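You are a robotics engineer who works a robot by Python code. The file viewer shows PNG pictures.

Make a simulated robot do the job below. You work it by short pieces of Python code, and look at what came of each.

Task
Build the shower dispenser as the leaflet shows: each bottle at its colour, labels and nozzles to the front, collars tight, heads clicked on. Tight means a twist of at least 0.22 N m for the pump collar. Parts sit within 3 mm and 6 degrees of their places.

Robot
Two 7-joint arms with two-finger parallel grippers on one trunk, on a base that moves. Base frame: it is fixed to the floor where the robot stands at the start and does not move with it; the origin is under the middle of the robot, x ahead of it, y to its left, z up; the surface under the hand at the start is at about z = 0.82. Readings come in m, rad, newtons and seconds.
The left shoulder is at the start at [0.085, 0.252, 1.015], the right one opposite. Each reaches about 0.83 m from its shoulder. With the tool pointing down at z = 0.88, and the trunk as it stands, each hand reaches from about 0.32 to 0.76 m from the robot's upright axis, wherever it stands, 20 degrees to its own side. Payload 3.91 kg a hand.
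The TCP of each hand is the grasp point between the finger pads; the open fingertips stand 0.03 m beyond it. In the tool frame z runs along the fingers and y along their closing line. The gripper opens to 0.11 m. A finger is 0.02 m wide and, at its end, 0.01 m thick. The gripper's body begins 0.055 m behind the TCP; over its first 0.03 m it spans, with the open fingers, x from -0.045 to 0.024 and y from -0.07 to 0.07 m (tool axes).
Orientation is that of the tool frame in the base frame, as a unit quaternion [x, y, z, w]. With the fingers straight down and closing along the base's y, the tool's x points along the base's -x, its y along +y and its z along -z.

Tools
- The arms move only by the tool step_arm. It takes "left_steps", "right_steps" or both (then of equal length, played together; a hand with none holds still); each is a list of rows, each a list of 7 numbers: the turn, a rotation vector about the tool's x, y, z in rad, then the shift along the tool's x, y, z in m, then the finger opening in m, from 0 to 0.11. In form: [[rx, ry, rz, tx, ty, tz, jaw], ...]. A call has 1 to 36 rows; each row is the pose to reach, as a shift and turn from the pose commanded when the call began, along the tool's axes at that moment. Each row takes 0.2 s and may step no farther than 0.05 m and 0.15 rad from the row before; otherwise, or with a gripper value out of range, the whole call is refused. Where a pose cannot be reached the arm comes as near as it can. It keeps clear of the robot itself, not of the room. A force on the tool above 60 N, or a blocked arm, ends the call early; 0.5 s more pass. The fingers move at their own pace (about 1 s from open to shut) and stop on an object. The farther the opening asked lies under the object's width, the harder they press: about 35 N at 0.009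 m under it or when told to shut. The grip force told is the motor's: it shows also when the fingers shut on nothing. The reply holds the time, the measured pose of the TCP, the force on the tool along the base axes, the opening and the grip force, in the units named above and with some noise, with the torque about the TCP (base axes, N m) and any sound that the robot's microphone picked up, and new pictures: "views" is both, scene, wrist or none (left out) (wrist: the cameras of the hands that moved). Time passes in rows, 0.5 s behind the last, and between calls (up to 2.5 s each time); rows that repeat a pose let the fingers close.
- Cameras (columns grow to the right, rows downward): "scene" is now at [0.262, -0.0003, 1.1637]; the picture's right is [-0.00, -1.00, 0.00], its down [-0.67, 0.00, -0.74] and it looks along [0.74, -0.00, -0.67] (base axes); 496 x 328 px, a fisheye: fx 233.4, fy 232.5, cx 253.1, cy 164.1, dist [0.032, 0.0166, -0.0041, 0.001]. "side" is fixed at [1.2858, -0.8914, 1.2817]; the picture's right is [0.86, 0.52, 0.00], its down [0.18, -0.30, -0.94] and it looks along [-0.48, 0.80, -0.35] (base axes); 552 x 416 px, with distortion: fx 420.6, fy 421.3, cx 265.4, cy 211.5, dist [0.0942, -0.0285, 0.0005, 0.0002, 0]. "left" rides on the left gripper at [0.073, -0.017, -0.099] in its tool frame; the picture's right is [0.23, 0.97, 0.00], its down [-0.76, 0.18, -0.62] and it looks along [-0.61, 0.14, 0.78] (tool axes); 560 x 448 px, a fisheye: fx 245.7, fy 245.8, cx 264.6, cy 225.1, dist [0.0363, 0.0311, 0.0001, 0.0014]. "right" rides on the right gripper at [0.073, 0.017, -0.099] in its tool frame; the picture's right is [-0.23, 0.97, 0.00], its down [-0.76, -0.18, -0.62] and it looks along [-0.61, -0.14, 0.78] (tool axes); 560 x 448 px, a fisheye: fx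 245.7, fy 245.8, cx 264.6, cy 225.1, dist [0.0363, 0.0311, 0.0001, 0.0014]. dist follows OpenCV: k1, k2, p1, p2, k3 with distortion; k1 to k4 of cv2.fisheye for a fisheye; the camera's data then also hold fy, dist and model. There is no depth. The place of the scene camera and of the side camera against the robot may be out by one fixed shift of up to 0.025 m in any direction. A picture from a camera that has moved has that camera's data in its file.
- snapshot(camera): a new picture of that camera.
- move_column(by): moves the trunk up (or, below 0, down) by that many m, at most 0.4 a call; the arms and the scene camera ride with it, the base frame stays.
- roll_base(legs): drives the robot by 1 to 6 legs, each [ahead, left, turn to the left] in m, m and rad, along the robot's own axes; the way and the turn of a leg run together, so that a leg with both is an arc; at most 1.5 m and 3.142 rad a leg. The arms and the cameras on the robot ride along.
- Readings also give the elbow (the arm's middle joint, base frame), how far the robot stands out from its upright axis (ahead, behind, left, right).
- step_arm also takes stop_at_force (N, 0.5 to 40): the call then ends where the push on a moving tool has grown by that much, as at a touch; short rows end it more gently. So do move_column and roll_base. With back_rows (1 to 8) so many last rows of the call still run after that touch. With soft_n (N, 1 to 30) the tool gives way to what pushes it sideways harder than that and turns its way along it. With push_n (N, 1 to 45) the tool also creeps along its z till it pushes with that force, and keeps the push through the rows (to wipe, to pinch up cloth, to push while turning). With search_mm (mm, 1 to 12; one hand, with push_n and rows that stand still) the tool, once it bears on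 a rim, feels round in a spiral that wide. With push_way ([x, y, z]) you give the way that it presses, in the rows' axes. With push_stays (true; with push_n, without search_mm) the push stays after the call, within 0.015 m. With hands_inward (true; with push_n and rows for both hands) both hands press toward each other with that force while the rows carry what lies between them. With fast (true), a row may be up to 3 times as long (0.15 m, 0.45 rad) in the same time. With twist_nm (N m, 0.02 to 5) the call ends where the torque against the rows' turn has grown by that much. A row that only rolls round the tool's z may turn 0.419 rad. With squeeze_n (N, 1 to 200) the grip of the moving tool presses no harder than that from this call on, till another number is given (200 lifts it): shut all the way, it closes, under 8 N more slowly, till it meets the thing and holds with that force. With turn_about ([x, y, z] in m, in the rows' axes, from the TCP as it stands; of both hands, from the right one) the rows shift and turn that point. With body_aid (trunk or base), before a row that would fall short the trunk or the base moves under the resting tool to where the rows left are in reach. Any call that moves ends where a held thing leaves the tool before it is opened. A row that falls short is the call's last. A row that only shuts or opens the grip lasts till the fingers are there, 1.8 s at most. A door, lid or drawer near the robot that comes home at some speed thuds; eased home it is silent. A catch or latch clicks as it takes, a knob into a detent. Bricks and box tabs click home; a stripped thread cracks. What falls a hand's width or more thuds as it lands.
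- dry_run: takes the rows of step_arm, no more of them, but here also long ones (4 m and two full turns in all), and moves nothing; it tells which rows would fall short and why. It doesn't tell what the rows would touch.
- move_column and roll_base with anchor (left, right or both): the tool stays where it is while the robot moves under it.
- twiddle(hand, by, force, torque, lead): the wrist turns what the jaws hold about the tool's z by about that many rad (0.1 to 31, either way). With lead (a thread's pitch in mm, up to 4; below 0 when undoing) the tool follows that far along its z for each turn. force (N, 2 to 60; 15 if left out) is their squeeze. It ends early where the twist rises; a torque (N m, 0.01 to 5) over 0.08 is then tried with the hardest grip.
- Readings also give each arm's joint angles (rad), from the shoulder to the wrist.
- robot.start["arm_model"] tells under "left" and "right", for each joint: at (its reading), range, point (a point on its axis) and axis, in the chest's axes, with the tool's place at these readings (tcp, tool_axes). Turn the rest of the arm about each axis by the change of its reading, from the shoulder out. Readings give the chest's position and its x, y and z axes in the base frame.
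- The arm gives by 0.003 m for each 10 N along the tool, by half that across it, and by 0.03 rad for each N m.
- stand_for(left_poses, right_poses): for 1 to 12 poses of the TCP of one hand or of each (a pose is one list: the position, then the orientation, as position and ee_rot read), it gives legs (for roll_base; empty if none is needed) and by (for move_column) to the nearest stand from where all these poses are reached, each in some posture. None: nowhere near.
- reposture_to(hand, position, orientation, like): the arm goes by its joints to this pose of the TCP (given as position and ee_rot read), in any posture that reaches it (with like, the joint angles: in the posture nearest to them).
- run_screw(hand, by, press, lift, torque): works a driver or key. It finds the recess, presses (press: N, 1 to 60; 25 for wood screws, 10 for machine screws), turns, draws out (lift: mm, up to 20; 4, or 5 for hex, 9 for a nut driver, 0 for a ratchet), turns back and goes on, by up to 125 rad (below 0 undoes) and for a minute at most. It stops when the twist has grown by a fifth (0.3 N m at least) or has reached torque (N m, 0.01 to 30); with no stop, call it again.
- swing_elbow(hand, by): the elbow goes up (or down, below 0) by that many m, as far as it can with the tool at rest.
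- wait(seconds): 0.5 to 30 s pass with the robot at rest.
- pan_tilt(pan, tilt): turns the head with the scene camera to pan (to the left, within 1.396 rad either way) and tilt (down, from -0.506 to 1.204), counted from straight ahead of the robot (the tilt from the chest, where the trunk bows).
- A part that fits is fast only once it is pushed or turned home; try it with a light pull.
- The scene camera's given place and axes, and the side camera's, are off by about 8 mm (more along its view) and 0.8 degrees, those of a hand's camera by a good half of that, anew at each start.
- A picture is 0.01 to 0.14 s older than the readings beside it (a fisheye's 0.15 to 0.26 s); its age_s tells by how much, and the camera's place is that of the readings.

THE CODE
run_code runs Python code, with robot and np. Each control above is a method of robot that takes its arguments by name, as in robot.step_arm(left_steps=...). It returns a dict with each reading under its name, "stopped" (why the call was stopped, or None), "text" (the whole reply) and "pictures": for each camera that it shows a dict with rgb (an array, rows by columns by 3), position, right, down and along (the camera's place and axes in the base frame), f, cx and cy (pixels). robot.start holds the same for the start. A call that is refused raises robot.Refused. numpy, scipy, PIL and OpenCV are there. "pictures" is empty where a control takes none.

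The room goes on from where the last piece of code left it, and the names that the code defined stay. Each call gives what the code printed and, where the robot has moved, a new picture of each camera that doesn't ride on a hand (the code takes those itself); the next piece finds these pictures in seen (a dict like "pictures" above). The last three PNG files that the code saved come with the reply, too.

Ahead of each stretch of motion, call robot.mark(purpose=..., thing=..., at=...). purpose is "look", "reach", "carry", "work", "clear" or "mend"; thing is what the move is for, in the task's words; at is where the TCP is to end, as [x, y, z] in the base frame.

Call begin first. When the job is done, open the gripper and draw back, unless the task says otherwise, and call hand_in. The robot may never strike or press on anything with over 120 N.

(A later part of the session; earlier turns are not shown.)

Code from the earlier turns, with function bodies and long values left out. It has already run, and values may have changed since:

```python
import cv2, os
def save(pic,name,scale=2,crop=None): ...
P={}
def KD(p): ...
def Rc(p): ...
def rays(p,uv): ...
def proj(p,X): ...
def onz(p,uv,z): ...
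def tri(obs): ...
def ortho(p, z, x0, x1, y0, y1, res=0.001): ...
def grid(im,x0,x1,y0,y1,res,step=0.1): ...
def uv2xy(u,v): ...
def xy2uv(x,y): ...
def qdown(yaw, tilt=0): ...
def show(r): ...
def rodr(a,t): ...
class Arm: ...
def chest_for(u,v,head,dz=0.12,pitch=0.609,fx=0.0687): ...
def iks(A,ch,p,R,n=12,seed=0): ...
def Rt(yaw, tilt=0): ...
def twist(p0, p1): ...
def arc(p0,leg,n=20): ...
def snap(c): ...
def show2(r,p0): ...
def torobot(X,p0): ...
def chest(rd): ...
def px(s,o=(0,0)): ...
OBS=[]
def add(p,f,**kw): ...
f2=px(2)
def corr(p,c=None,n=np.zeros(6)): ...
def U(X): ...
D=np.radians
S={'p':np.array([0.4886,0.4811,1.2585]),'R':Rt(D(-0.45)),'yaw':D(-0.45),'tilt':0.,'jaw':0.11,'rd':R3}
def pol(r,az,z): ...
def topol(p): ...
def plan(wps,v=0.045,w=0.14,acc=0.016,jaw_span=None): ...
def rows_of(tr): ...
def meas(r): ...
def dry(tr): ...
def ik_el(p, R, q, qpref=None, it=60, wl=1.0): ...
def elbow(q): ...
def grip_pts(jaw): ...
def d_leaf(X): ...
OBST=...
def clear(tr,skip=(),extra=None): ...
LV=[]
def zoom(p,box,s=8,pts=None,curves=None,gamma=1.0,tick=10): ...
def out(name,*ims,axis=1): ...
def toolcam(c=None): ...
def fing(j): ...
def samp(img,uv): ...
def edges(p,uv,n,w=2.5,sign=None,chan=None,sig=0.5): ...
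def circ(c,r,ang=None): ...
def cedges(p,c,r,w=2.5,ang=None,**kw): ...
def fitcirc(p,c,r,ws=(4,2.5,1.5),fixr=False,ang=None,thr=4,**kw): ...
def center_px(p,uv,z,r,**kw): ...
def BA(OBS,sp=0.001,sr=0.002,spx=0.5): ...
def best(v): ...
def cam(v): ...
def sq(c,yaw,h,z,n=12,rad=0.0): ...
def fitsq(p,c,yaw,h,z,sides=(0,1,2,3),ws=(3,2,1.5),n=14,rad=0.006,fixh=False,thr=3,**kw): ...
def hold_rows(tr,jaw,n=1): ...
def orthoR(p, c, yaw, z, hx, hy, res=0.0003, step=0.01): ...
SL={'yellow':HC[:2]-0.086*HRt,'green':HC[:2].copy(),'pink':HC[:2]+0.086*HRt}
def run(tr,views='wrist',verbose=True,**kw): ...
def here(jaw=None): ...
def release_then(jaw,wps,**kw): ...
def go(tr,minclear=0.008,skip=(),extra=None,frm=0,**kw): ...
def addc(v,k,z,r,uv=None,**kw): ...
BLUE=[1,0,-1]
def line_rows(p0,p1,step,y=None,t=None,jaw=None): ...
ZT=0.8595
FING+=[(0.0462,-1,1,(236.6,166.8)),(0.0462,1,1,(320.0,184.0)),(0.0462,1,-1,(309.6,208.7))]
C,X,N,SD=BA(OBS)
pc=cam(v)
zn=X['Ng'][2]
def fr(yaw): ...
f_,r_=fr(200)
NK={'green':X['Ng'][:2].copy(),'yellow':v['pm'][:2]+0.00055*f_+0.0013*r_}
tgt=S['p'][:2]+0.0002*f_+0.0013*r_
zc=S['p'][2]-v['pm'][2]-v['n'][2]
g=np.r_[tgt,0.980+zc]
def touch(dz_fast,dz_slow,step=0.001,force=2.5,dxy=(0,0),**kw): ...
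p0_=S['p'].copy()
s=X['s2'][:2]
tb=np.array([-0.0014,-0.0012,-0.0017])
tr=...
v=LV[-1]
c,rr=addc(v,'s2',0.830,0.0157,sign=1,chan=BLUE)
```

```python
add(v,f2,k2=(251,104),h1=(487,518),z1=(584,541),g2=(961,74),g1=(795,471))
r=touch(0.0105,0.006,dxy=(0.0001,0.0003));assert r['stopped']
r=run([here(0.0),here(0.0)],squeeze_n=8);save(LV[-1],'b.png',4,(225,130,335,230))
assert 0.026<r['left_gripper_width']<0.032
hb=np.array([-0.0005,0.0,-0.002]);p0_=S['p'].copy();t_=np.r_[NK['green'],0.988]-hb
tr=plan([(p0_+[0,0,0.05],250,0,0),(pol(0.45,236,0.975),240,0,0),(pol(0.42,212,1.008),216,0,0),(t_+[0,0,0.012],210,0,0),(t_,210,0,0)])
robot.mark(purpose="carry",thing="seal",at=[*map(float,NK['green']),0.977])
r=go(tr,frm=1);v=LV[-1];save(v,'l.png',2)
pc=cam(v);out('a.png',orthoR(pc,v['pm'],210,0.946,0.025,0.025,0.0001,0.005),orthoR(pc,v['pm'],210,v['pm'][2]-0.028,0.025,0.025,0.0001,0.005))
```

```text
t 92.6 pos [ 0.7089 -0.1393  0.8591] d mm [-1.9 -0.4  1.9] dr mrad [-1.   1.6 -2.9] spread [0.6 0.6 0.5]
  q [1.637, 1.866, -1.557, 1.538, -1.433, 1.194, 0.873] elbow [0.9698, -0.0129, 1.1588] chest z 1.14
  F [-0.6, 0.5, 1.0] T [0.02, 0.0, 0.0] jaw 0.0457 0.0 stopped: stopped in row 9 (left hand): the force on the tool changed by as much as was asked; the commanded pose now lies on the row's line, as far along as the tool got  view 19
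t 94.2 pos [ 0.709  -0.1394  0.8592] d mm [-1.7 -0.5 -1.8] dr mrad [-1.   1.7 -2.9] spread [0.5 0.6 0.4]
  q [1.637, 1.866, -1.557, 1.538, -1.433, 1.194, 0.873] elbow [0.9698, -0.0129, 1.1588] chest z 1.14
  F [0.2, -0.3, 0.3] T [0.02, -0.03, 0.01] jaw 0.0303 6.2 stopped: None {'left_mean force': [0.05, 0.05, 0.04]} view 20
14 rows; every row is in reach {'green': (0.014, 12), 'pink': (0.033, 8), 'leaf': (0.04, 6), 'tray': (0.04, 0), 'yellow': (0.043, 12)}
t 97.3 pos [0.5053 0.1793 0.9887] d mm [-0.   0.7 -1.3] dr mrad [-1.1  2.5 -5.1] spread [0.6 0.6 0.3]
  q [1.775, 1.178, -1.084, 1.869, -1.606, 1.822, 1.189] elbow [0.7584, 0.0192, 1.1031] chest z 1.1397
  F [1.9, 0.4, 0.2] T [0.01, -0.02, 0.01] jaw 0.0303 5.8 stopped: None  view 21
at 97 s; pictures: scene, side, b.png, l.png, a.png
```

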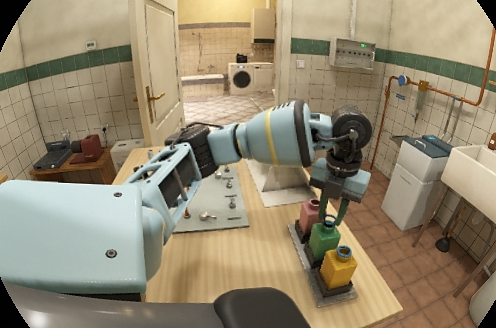

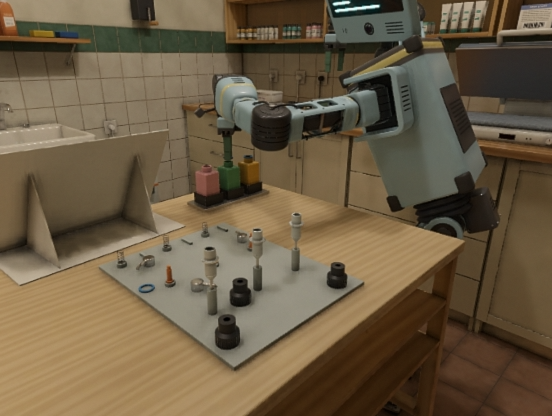

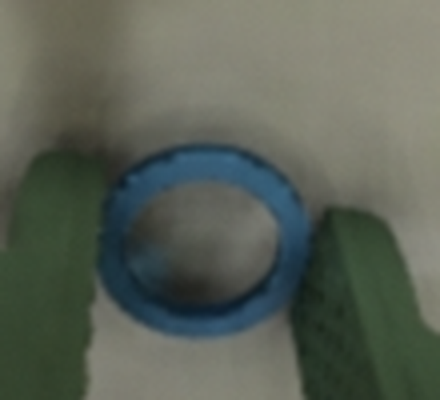

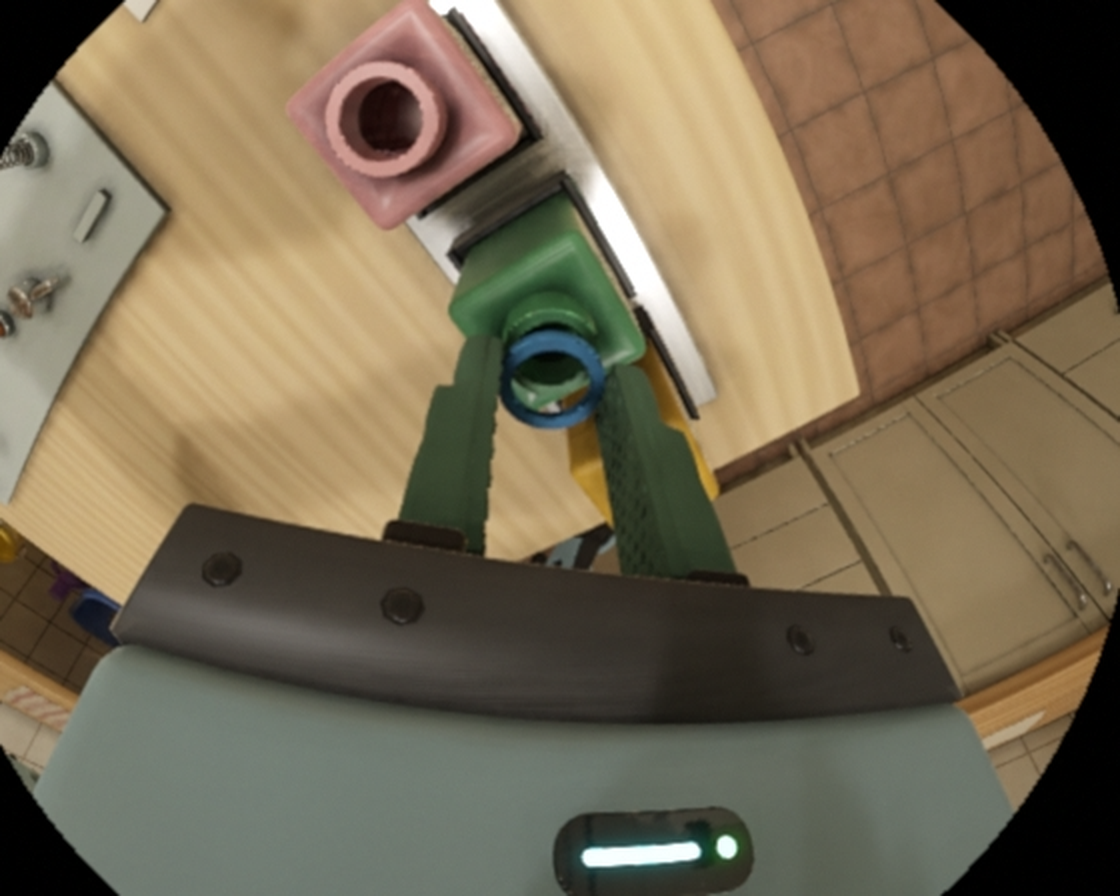

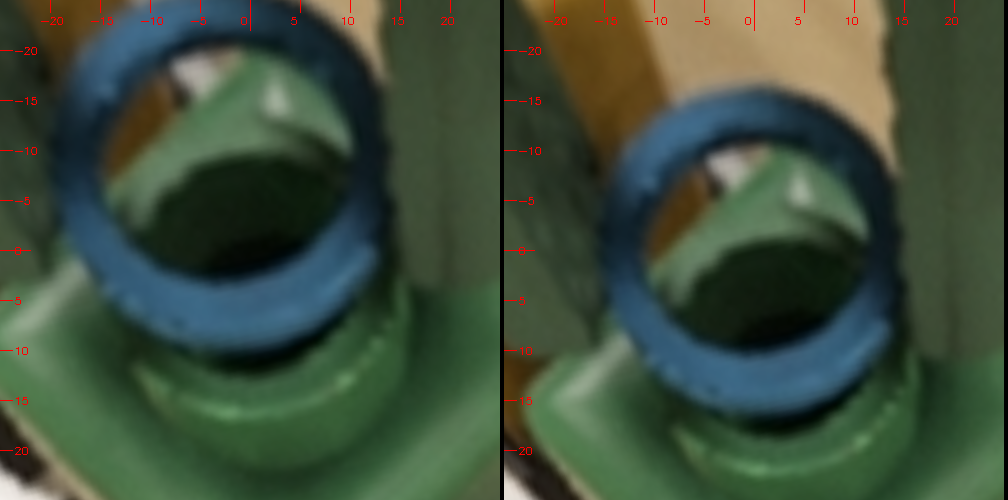

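```python
c,r_=addc(v,'Np',0.946,0.0111,uv=(194,60),sign=1);NK['pink']=c[:2].copy()
f_,r_=fr(210);OBS.append((v,'Ng',proj(pc,np.r_[v['pm'][:2]+0.00135*f_,0.946])[0]));add(v,f2,tNL=(170,210),TNL=(860,394),hNL=(716,399))
r=touch(0.0085,0.007,step=0.0008,force=2.0,dxy=0.0013*f_);v=LV[-1]
out('a.png',zoom(v,(225,130,335,230),6))
def tippose(pt,yaw,tilt,loc): return np.array(pt)-Rt(D(yaw),D(tilt))@np.array(loc)
s3=X['s3'].copy()
for y in (235,245,255):
  for t in (20,25,30,35):
    p=tippose(np.r_[s3[:2],0.8292],y,t,[-0.008,0,0.03]);pts=grip_pts(0.046)
    tr=plan([(pol(0.5,240,1.02),y,t/2,0.046),(p+[0,0,0.06],y,t,0.046),(p,y,t,0.046)])
    q,e=ik_el(p,Rt(D(y),D(t)),np.array([1.6,1.8,-1.5,0.8,-1.4,1.0,0.5]))
    print(y,t,np.round(q,2),round(e,4),dry(tr)[:150],{k:a[0] for k,a in clear(tr[-3:]).items()})
```

```text
Np [189.49  59.52] [0.482 0.098 0.946] r 0.0110 res 0.16 48
t 99.6 pos [0.5034 0.1786 0.9779] d mm [-0.9  0.7  3.4] dr mrad [ 1.1  3.6 -3.3] spread [0.4 0.5 1.2]
  q [1.756, 1.18, -1.089, 1.866, -1.62, 1.799, 1.182] elbow [0.761, 0.0161, 1.0982] chest z 1.1397
  F [0.6, 0.4, 0.5] T [0.0, -0.01, -0.01] jaw 0.0303 6.0 stopped: stopped in row 9 (left hand): the force on the tool changed by as much as was asked; the commanded pose now lies on the row's line, as far along as the tool got  view 22
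235 20 [ 1.74  1.33 -2.57  0.24 -0.06  0.98 -0.41] 0.0614 left hand would fall short: row 15, 16, 17, 18, 19 (row 15: the arm is stretched; short by 0.015 m and 0.0 rad; no clear posture reaches the last pose {'tray': 0.003, 'k3': 0.025, 'z3': 0.035, 'h3': 0.052, 'p3': 0.053}
235 25 [ 1.63  1.36 -2.15  0.17 -0.44  0.92 -0.38] 0.005 left hand would fall short: row 17, 18, 19 (row 17: the arm is stretched; short by 0.013 m and 0.0 rad; the last pose is in reach with the trunk moved {'tray': 0.002, 'k3': 0.021, 'z3': 0.035, 'h2': 0.047, 'p3': 0.051}
235 30 [ 1.38  1.53 -1.54  0.52 -0.91  0.73 -0.19] 0.0 every row is in reach {'tray': 0.002, 'k3': 0.017, 'z3': 0.035, 'h2': 0.04, 'p3': 0.05}
235 35 [ 1.37  1.62 -1.6   0.72 -0.9   0.55 -0.12] 0.0001 every row is in reach {'tray': 0.002, 'k3': 0.014, 'h2': 0.033, 'z3': 0.035, 'p3': 0.049}
245 20 [ 1.78  1.32 -2.57  0.25 -0.18  0.95 -0.18] 0.0562 left hand would fall short: row 15, 16, 17, 18, 19 (row 15: the arm is stretched; short by 0.01 m and 0.0 rad; no clear posture reaches the last pose  {'tray': 0.003, 'k3': 0.021, 'z3': 0.035, 'h3': 0.052, 'h2': 0.053}
245 25 [ 1.54  1.35 -1.67  0.19 -0.96  0.92 -0.1 ] 0.0018 every row is in reach {'tray': 0.002, 'k3': 0.017, 'z3': 0.035, 'h2': 0.046, 'h3': 0.05}
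245 30 [ 1.4   1.54 -1.51  0.6  -1.16  0.72  0.16] 0.0 every row is in reach {'tray': 0.002, 'k3': 0.012, 'z3': 0.035, 'h2': 0.04, 'h3': 0.048}
245 35 [ 1.36  1.62 -1.54  0.78 -1.24  0.56  0.32] 0.0 every row is in reach {'tray': 0.002, 'k3': 0.008, 'h2': 0.033, 'z3': 0.035, 'z2': 0.044}
255 20 [ 1.81  1.31 -2.57  0.26 -0.29  0.94  0.05] 0.0545 left hand would fall short: row 15, 16, 17, 18, 19 (row 15: the arm is stretched; short by 0.009 m and 0.0 rad; no clear posture reaches the last pose {'tray': 0.003, 'k3': 0.016, 'z3': 0.032, 'h2': 0.052, 'h3': 0.053}
255 25 [ 1.55  1.33 -1.58  0.19 -1.16  0.94  0.15] 0.001 every row is in reach {'tray': 0.002, 'k3': 0.013, 'z3': 0.031, 'h2': 0.046, 'h3': 0.049}
255 30 [ 1.41  1.53 -1.46  0.61 -1.37  0.77  0.46] 0.0 every row is in reach {'tray': 0.002, 'k3': 0.01, 'z3': 0.03, 'h2': 0.04, 'h3': 0.044}
255 35 [ 1.36  1.6  -1.48  0.79 -1.5   0.64  0.67] 0.0001 every row is in reach {'tray': 0.002, 'k3': 0.007, 'z3': 0.029, 'h2': 0.033, 'h3': 0.039}
at 100 s; pictures: scene, side, a.png
```

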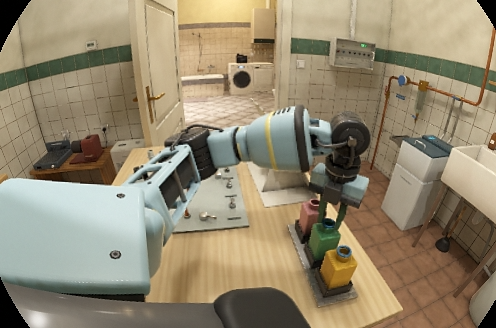

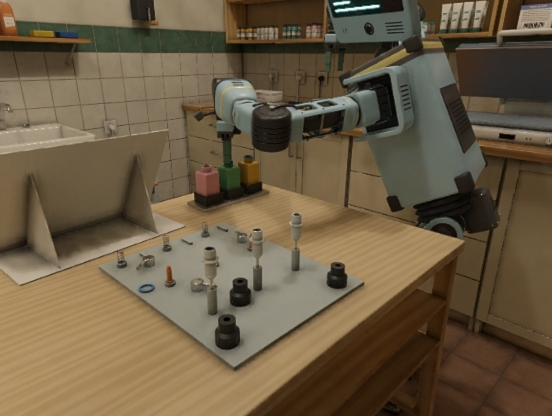

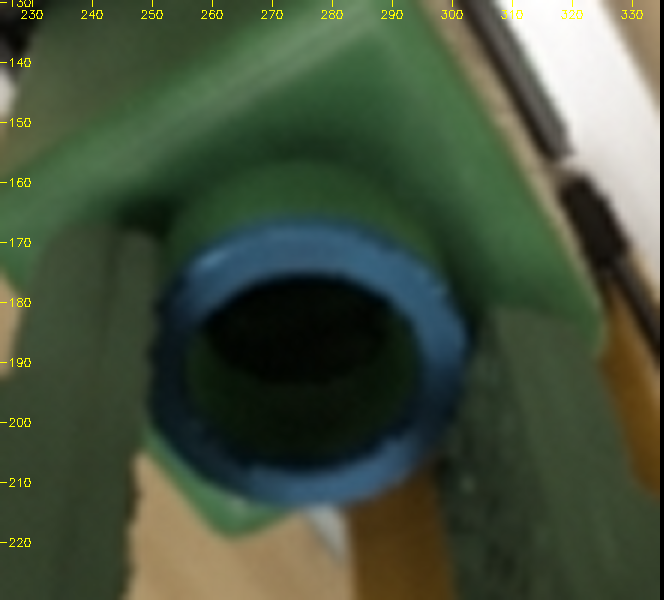

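```python
OBST['green']=(NK['green'],0.03,0.951)
Y3,T3=243,28
CORN=np.array([-0.0093,0,0.030])
def corner_pose(xy,z,y,t,back=0.0015): return tippose(np.r_[np.array(xy)[:2]-back*fr(y)[0],z],y,t,CORN)
p0_=S['p'].copy();tb=np.array([-0.0014,-0.0012,-0.002]);g=corner_pose(s3,0.842,Y3,T3)-tb
tr=release_then(0.042,[(p0_+[0,0,0.03],210,0,0.044),(pol(0.44,220,1.015),222,4,0.046),(pol(0.56,243,0.985),236,16,0.046),(g+[0.005,0.01,0.045],Y3,T3,0.046),(g,Y3,T3,0.046)])
robot.mark(purpose="reach",thing="seal",at=list(map(float,corner_pose(s3,0.8295,Y3,T3))))
r=go(tr,frm=3);v=LV[-1];save(v,'l.png',2)
c,rr=addc(v,'s3',0.830,0.0157,sign=1,chan=BLUE);cn=v['pm']+v['Rm']@CORN;print(cn,(c[:2]-cn[:2])@np.array(fr(Y3)).T)
```

```text
20 rows; every row is in reach {'tray': (0.018, 16), 'k3': (0.018, 16), 'green': (0.032, 0), 'z3': (0.035, 16), 'pink': (0.038, 0)}
t 104.2 pos [ 0.7048 -0.3686  0.8748] d mm [-1.9 -0.1 -0.1] dr mrad [-0.5 -2.1 -2.1] spread [0.2 0.4 0.4]
  q [1.555, 1.55, -1.567, 0.565, -1.196, 0.82, 0.087] elbow [0.8747, -0.0148, 1.1098] chest z 1.1377
  F [-0.5, -0.4, -0.7] T [-0.01, -0.01, 0.0] jaw 0.0454 0.1 stopped: None  view 23
s3 [269.88 199.17] [ 0.7014 -0.374   0.83  ] r 0.0154 res 0.09 48
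[ 0.7021 -0.3738  0.8439] [ 0.0006 -0.0006]
at 104 s; pictures: scene, side, l.png
```

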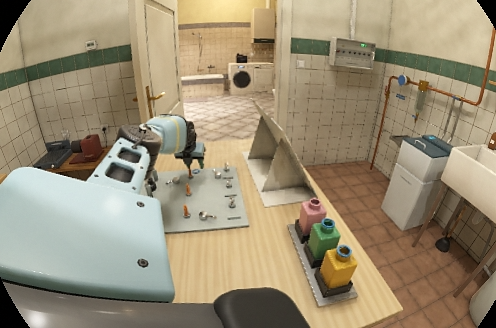

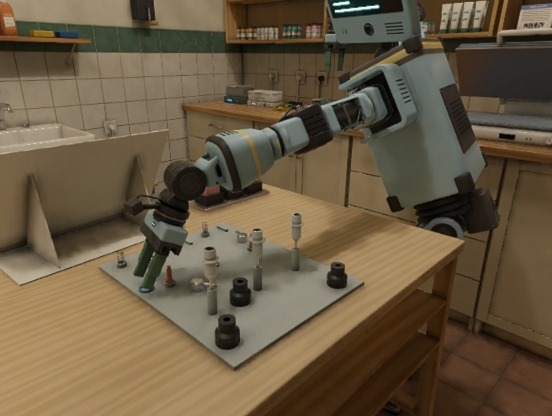

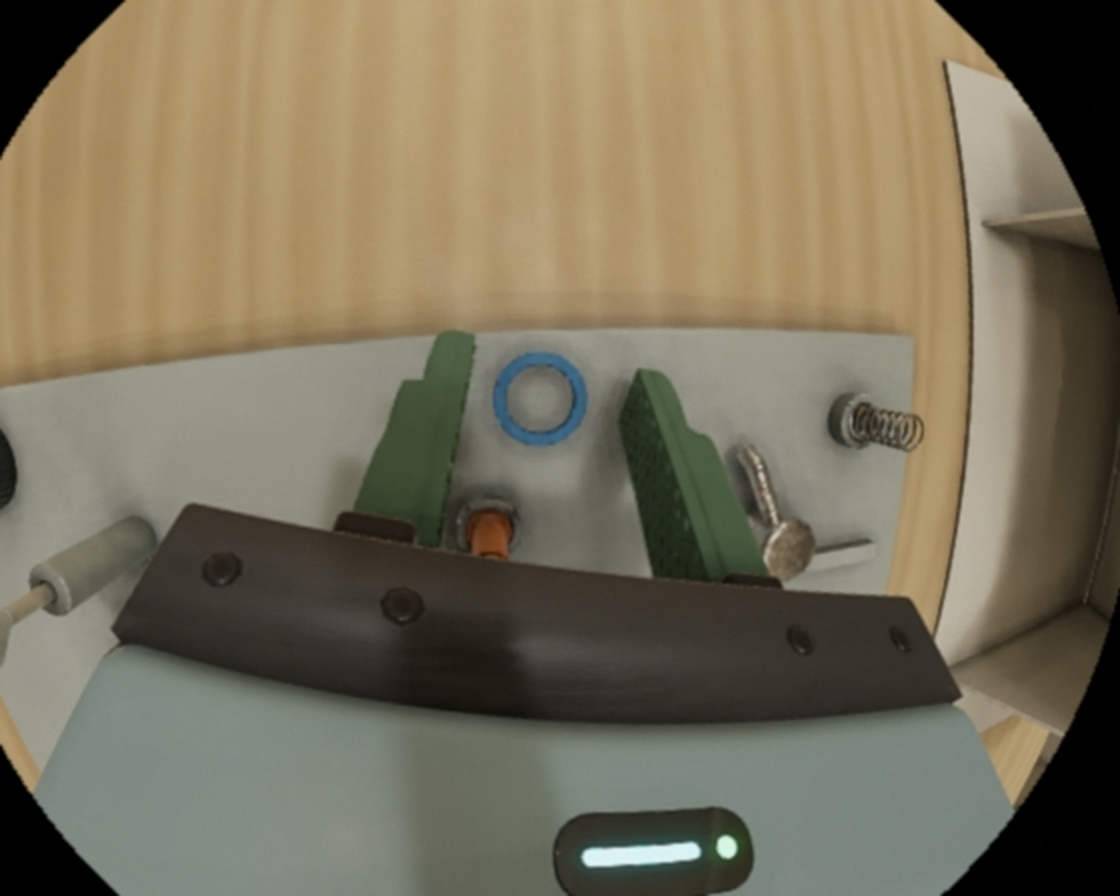

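```python
add(v,f2,g3=(905,432),h3=(788,549),z3=(748,453),tNR=(913,335))
f_,r_=fr(Y3)
r=touch(0.0115,0.008,dxy=-0.0012*f_-0.0006*r_);assert r['stopped'];print('corner',S['pm']+S['Rm']@CORN)
r=run([here(0.0),here(0.0)],squeeze_n=8)
out('a.png',zoom(LV[-2],(225,150,335,240),6),zoom(LV[-1],(225,150,335,240),6))
```

```text
t 106.5 pos [ 0.7044 -0.368   0.8603] d mm [-2.3 -0.9  5. ] dr mrad [ 0.2 -1.9 -0.8] spread [0.2 0.8 0.5]
  q [1.506, 1.529, -1.588, 0.545, -1.122, 0.785, 0.068] elbow [0.871, -0.0192, 1.105] chest z 1.1377
  F [0.1, 0.4, 0.6] T [0.0, -0.02, 0.01] jaw 0.0454 0.1 stopped: stopped in row 9 (left hand): the force on the tool changed by as much as was asked; the commanded pose now lies on the row's line, as far along as the tool got  view 24
corner [ 0.7017 -0.3732  0.8295]
t 108.1 pos [ 0.7041 -0.3679  0.8605] d mm [-2.5 -0.8  0.1] dr mrad [-0.7 -2.6 -0.8] spread [0.  0.9 0.5]
  q [1.508, 1.529, -1.588, 0.546, -1.126, 0.785, 0.07] elbow [0.871, -0.0192, 1.105] chest z 1.1377
  F [-0.3, -0.6, 0.0] T [-0.03, 0.02, -0.01] jaw 0.0301 9.3 stopped: None {'left_mean force': [-0.12, -0.15, -0.13]} view 25
at 108 s; pictures: scene, side, a.png
```

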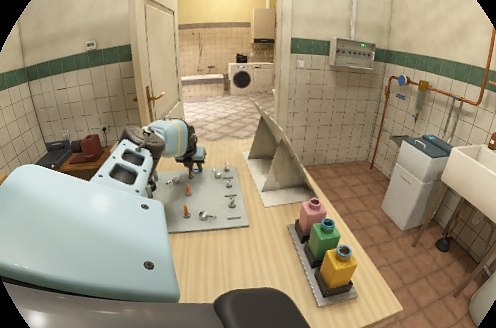

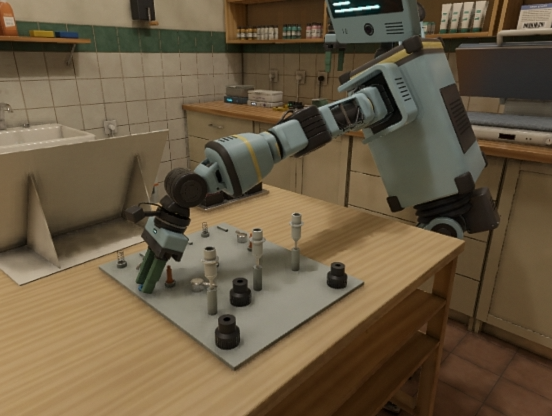

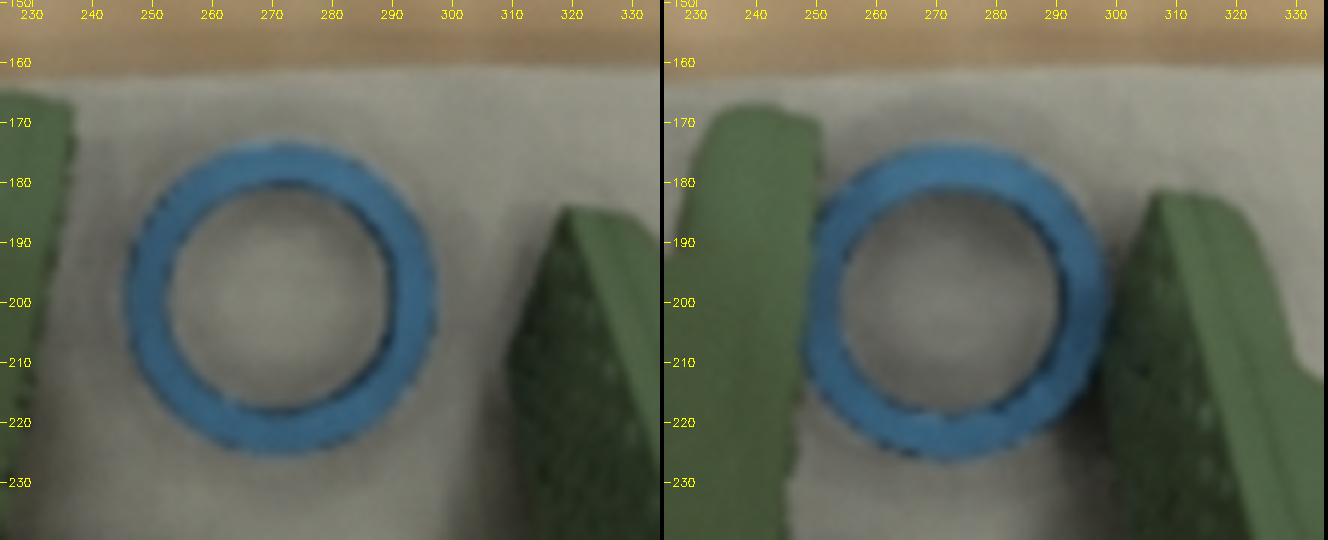

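```python
hb=np.array([-0.0005,0.0005,-0.0015]);p0_=S['p'].copy();YP=207;t_=corner_pose(NK['pink'],0.958,YP,T3,0.002)-hb
tr=plan([(p0_+[0.002,0.004,0.045],Y3,T3,0),(pol(0.60,247,0.965),238,T3,0),(pol(0.47,226,1.01),220,T3,0),(t_+[0.004,0,0.014],YP,T3,0),(t_,YP,T3,0)])
robot.mark(purpose="carry",thing="seal",at=list(map(float,corner_pose(NK['pink'],0.947,YP,T3,0.002))))
r=go(tr,frm=1);v=LV[-1];save(v,'l.png',2)
pc=cam(v);cn=v['pm']+v['Rm']@CORN;out('a.png',orthoR(pc,cn,YP,0.946,0.025,0.025,0.0001,0.005),orthoR(pc,cn,YP,cn[2]+0.002,0.025,0.025,0.0001,0.005))
c,rr,md,e=fitcirc(pc,cn+[0,0,0.002],0.0155,sign=1,chan=BLUE);print('ring',(c[:2]-cn[:2])@np.array(fr(YP)).T,rr,md,'neck',(NK['pink']-cn[:2])@np.array(fr(YP)).T)
```

```text
17 rows; every row is in reach {'pink': (0.013, 15), 'k3': (0.021, 0), 'tray': (0.038, 0), 'green': (0.046, 15), 'leaf': (0.06, 9)}
t 111.9 pos [0.4881 0.101  0.9892] d mm [-1.4 -0.1 -1.2] dr mrad [-1.2  1.5  0.8] spread [0.4 0.8 0.3]
  q [1.524, 1.41, -0.904, 2.049, -2.009, 1.503, 1.07] elbow [0.831, -0.0115, 1.1032] chest z 1.138
  F [-0.5, 0.3, -0.5] T [0.01, -0.02, 0.0] jaw 0.0301 9.7 stopped: None  view 26
ring [0.0015 0.    ] 0.015611865391825122 0.13032140266179165 neck [ 0.0009 -0.0001]
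at 112 s; pictures: scene, side, l.png, a.png
```

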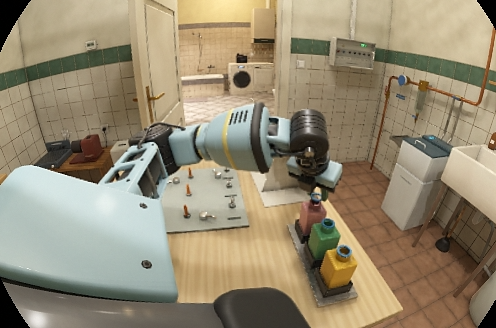

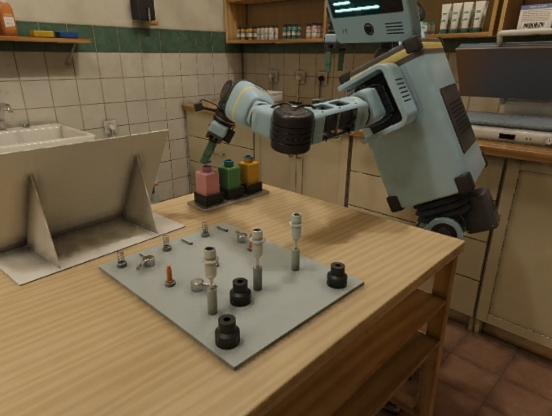

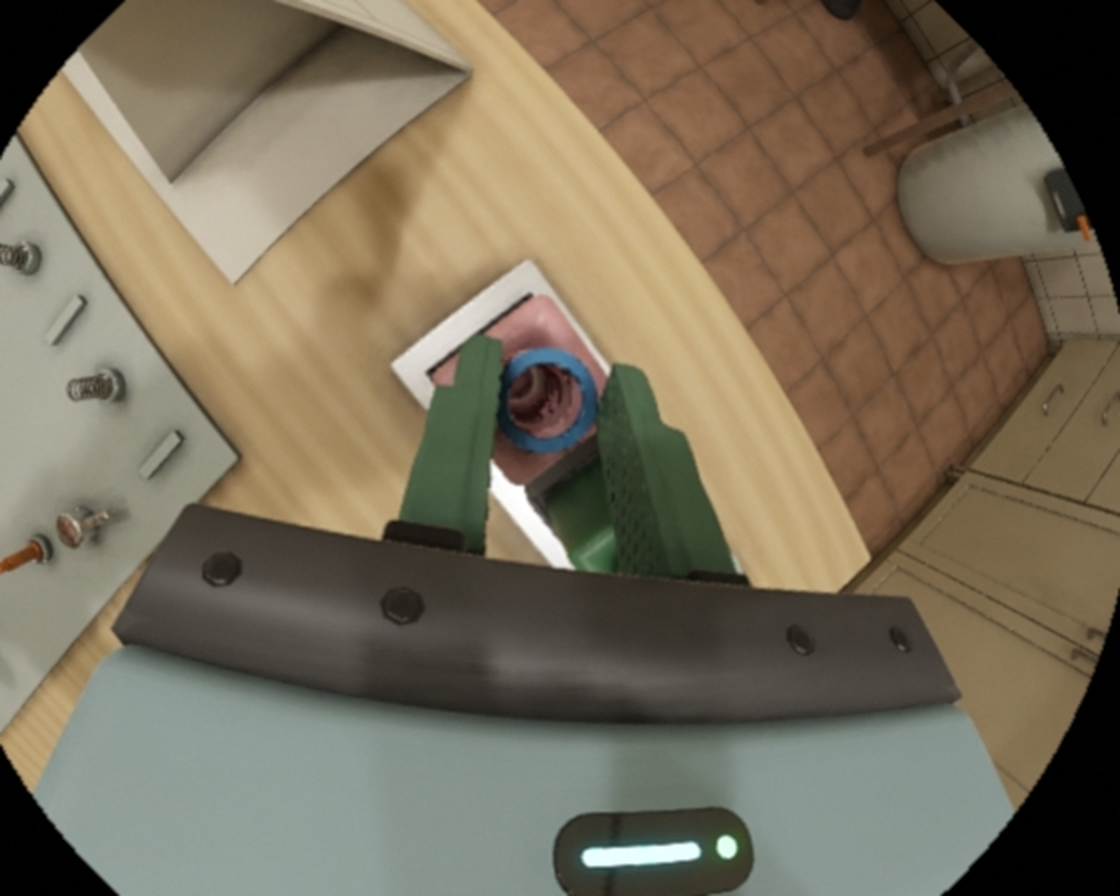

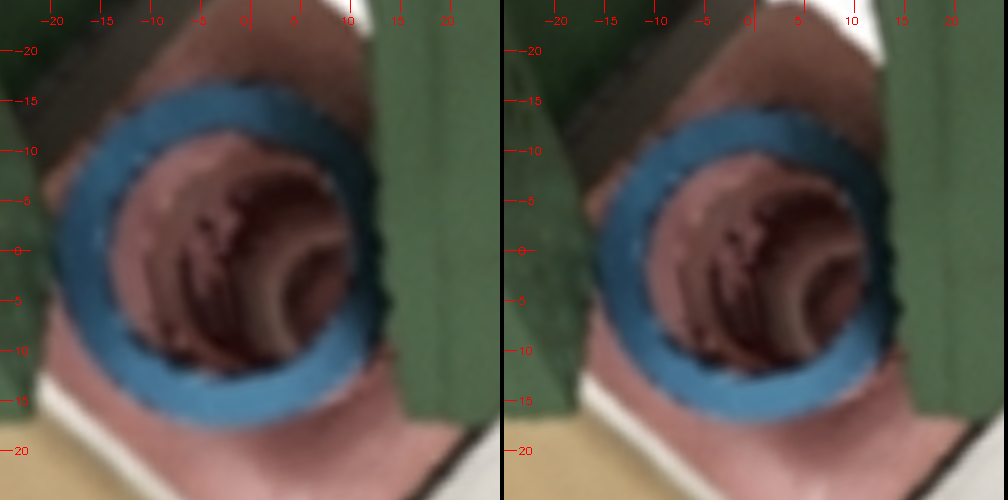

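```python
f_,r_=fr(YP);add(v,f2,hNR=(530,260),hFR=(391,365),tNL=(240,457),TNL=(871,558))
r=touch(0.0085,0.007,step=0.0008,force=2.0,dxy=-0.0006*f_+0.0002*r_);print('corner',S['pm']+S['Rm']@CORN)
out('a.png',zoom(LV[-1],(225,150,335,240),6))
C,X,N,SD=BA(OBS);CAL=C;print(C['left'])
def vplane(p,c,hw,z0,z1,res=0.0002,step=0.01):
    # picture of the upright plane through c that faces the camera
    d=np.array(c)[:2]-p['position'][:2];d/=np.linalg.norm(d);rt=np.array([d[1],-d[0]])
    a=np.arange(z1,z0,-res);b=np.arange(-hw,hw,res);Bb,Aa=np.meshgrid(b,a)
    uv=proj(p,np.c_[np.array(c)[:2]+Bb.reshape(-1,1)*rt,Aa.ravel()]).astype(np.float32)
    im=cv2.remap(p['rgb'],uv[:,0].reshape(Aa.shape),uv[:,1].reshape(Aa.shape),cv2.INTER_CUBIC)
    for z in np.arange(np.ceil(z0/step)*step,z1,step):
        k=int(round((z1-z)/res));cv2.line(im,(0,k),(12,k),(255,0,0),1);cv2.putText(im,'%d'%round(z*1e3),(14,k+4),0,0.35,(255,0,0),1)
    for t in np.arange(-10,11)*step/2:
        if abs(t)<hw: k=int(round((t+hw)/res));cv2.line(im,(k,0),(k,12 if abs(t)>1e-9 else 25),(255,0,0),1)
    return im
sdc=cam(P['side'])
out('b.png',*[vplane(sdc,X[k],0.025,0.815,0.97) for k in('p3','p2','c3','k3','g3','h2')])
out('c.png',vplane(cam(LV[1]),X['p2'],0.025,0.815,0.97),vplane(cam(LV[13]),X['p1'],0.025,0.815,0.97),vplane(cam(LV[14]),X['p1'],0.025,0.815,0.97),vplane(cam(LV[10]),X['p1'],0.025,0.815,0.97),vplane(cam(LV[5]),X['p3'],0.025,0.815,0.97))
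```

```text
t 114.2 pos [0.489  0.102  0.9792] d mm [-1.2  0.8  4.3] dr mrad [-1.2  1.8  0.5] spread [0.1 0.4 0.4]
  q [1.501, 1.414, -0.913, 2.056, -2.025, 1.478, 1.082] elbow [0.833, -0.0121, 1.1061] chest z 1.138
  F [0.9, -0.6, 0.5] T [-0.02, 0.0, -0.02] jaw 0.0301 9.4 stopped: stopped in row 9 (left hand): the force on the tool changed by as much as was asked; the commanded pose now lies on the row's line, as far along as the tool got  view 27
corner [0.4837 0.0993 0.9483]
rms px 0.49451004675340066 max 3.8411343409628955 finger [ 0.0003  0.0011 -0.0005] res [ 0.3 -0.1  0.2  0.1  0.  -1.  -0.3  0.6  0.5  0.1  0.3 -0.3 -0.  -1.  -0.2  0.2 -0.3  0.1  0.   1. ]
[-0.0051 -0.0017  0.0062 -0.0058 -0.0081  0.0084  0.      0.      0.    ]
at 114 s; pictures: scene, side, a.png, b.png, c.png
```

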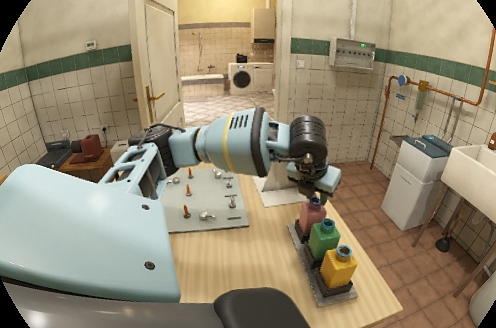

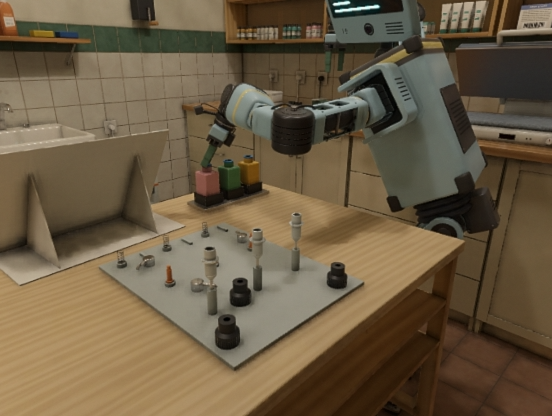

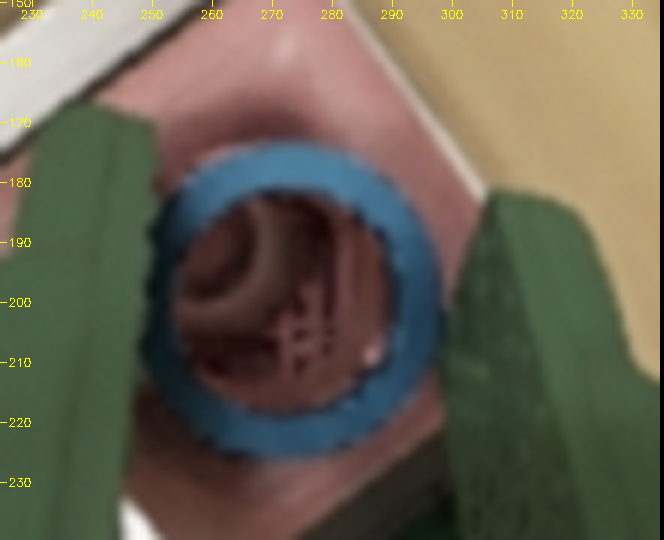

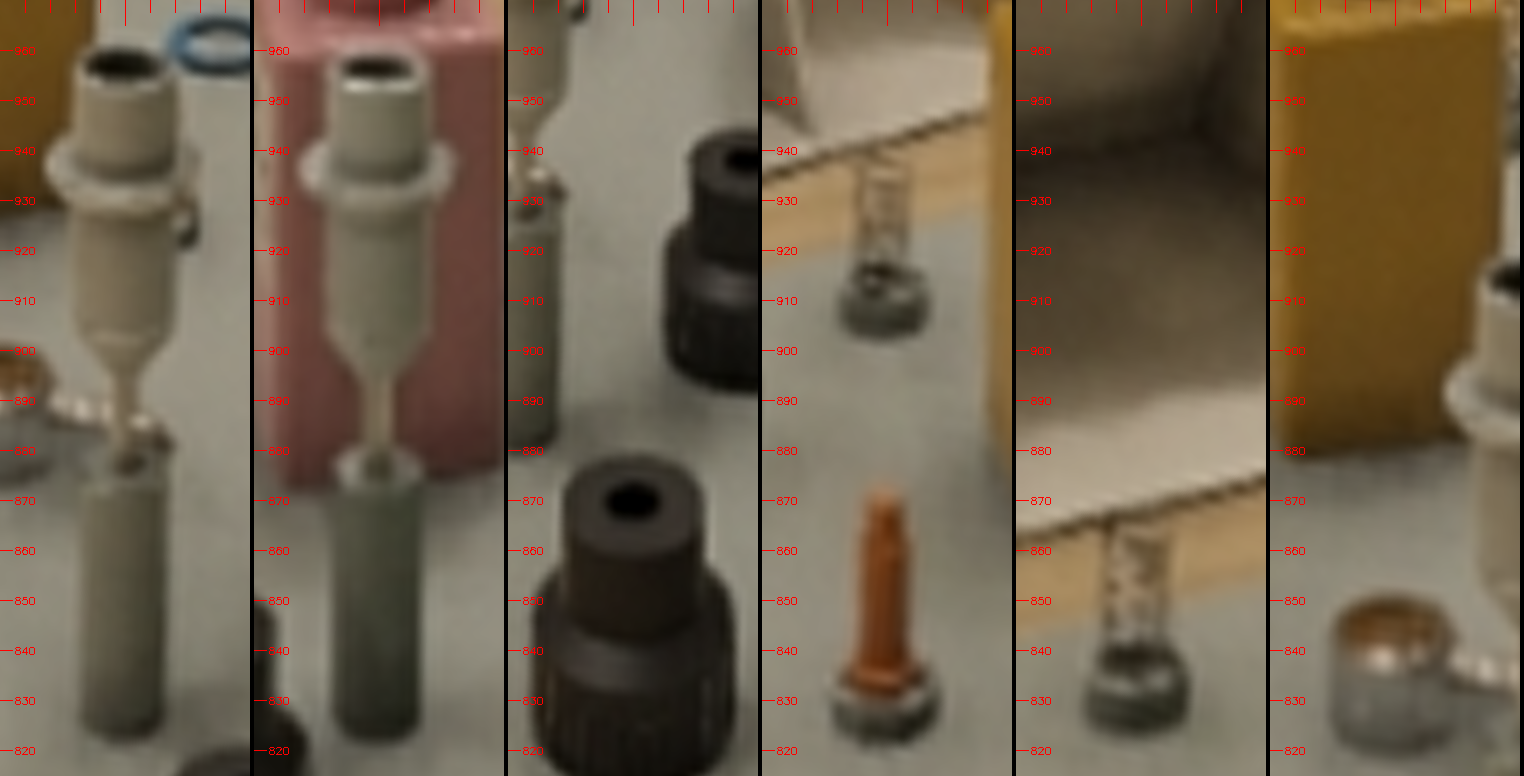

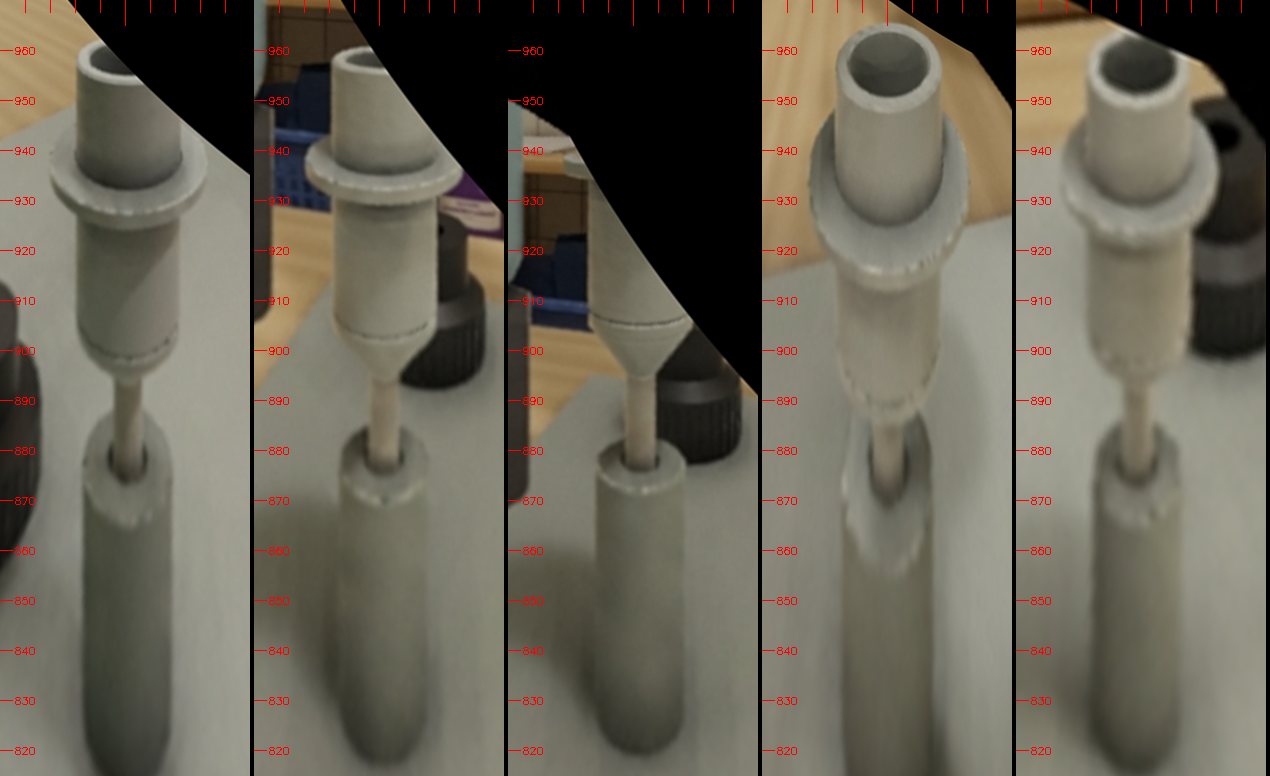

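```python
OBST['pink']=(NK['pink'],0.03,0.951)
p0_=S['p'].copy();tb=np.array([-0.0013,-0.0012,-0.0018]);g=np.r_[X['p1'][:2],0.999]-tb
tr=release_then(0.042,[(p0_+[0.004,0.002,0.028],YP,T3,0.042),(pol(0.44,228,1.025),228,15,0.04),(g+[-0.03,0.003,0.028],255,2,0.036),(g,260,0,0.036)])
robot.mark(purpose="reach",thing="pump body",at=[*map(float,X['p1'][:2]),0.97])
r=go(tr,frm=3);v=LV[-1];save(v,'l.png',2)
c,rr=addc(v,'p1',0.9575,0.0078,sign=1);print(c[:2]-v['pm'][:2])
pc=cam(v);out('a.png',orthoR(pc,v['pm'],260,0.9575,0.025,0.025,0.0001,0.005),vplane(pc,v['pm'],0.025,0.815,0.99),zoom(snap('scene'),(290,190,370,300),7))
```

```text
17 rows; every row is in reach {'p1': (0.014, 13), 'pink': (0.036, 0), 'green': (0.062, 0), 'leaf': (0.071, 2), 'p2': (0.094, 13)}
t 118.5 pos [ 0.9197 -0.148   0.9992] d mm [-2.4 -1.9 -1.6] dr mrad [-2.3  1.5 -0.3] spread [0.6 0.5 0.1]
  q [1.71, 2.45, -1.417, 1.71, -1.323, 1.468, 0.672] elbow [1.1314, 0.0781, 1.2108] chest z 1.1386
  F [0.0, 0.8, -0.1] T [0.0, 0.02, 0.01] jaw 0.0369 0.0 stopped: None  view 28
p1 [274.76 181.21] [ 0.9194 -0.1468  0.9575] r 0.0079 res 0.11 48
[-0.0003  0.0012]
at 119 s; pictures: scene, side, l.png, a.png
```

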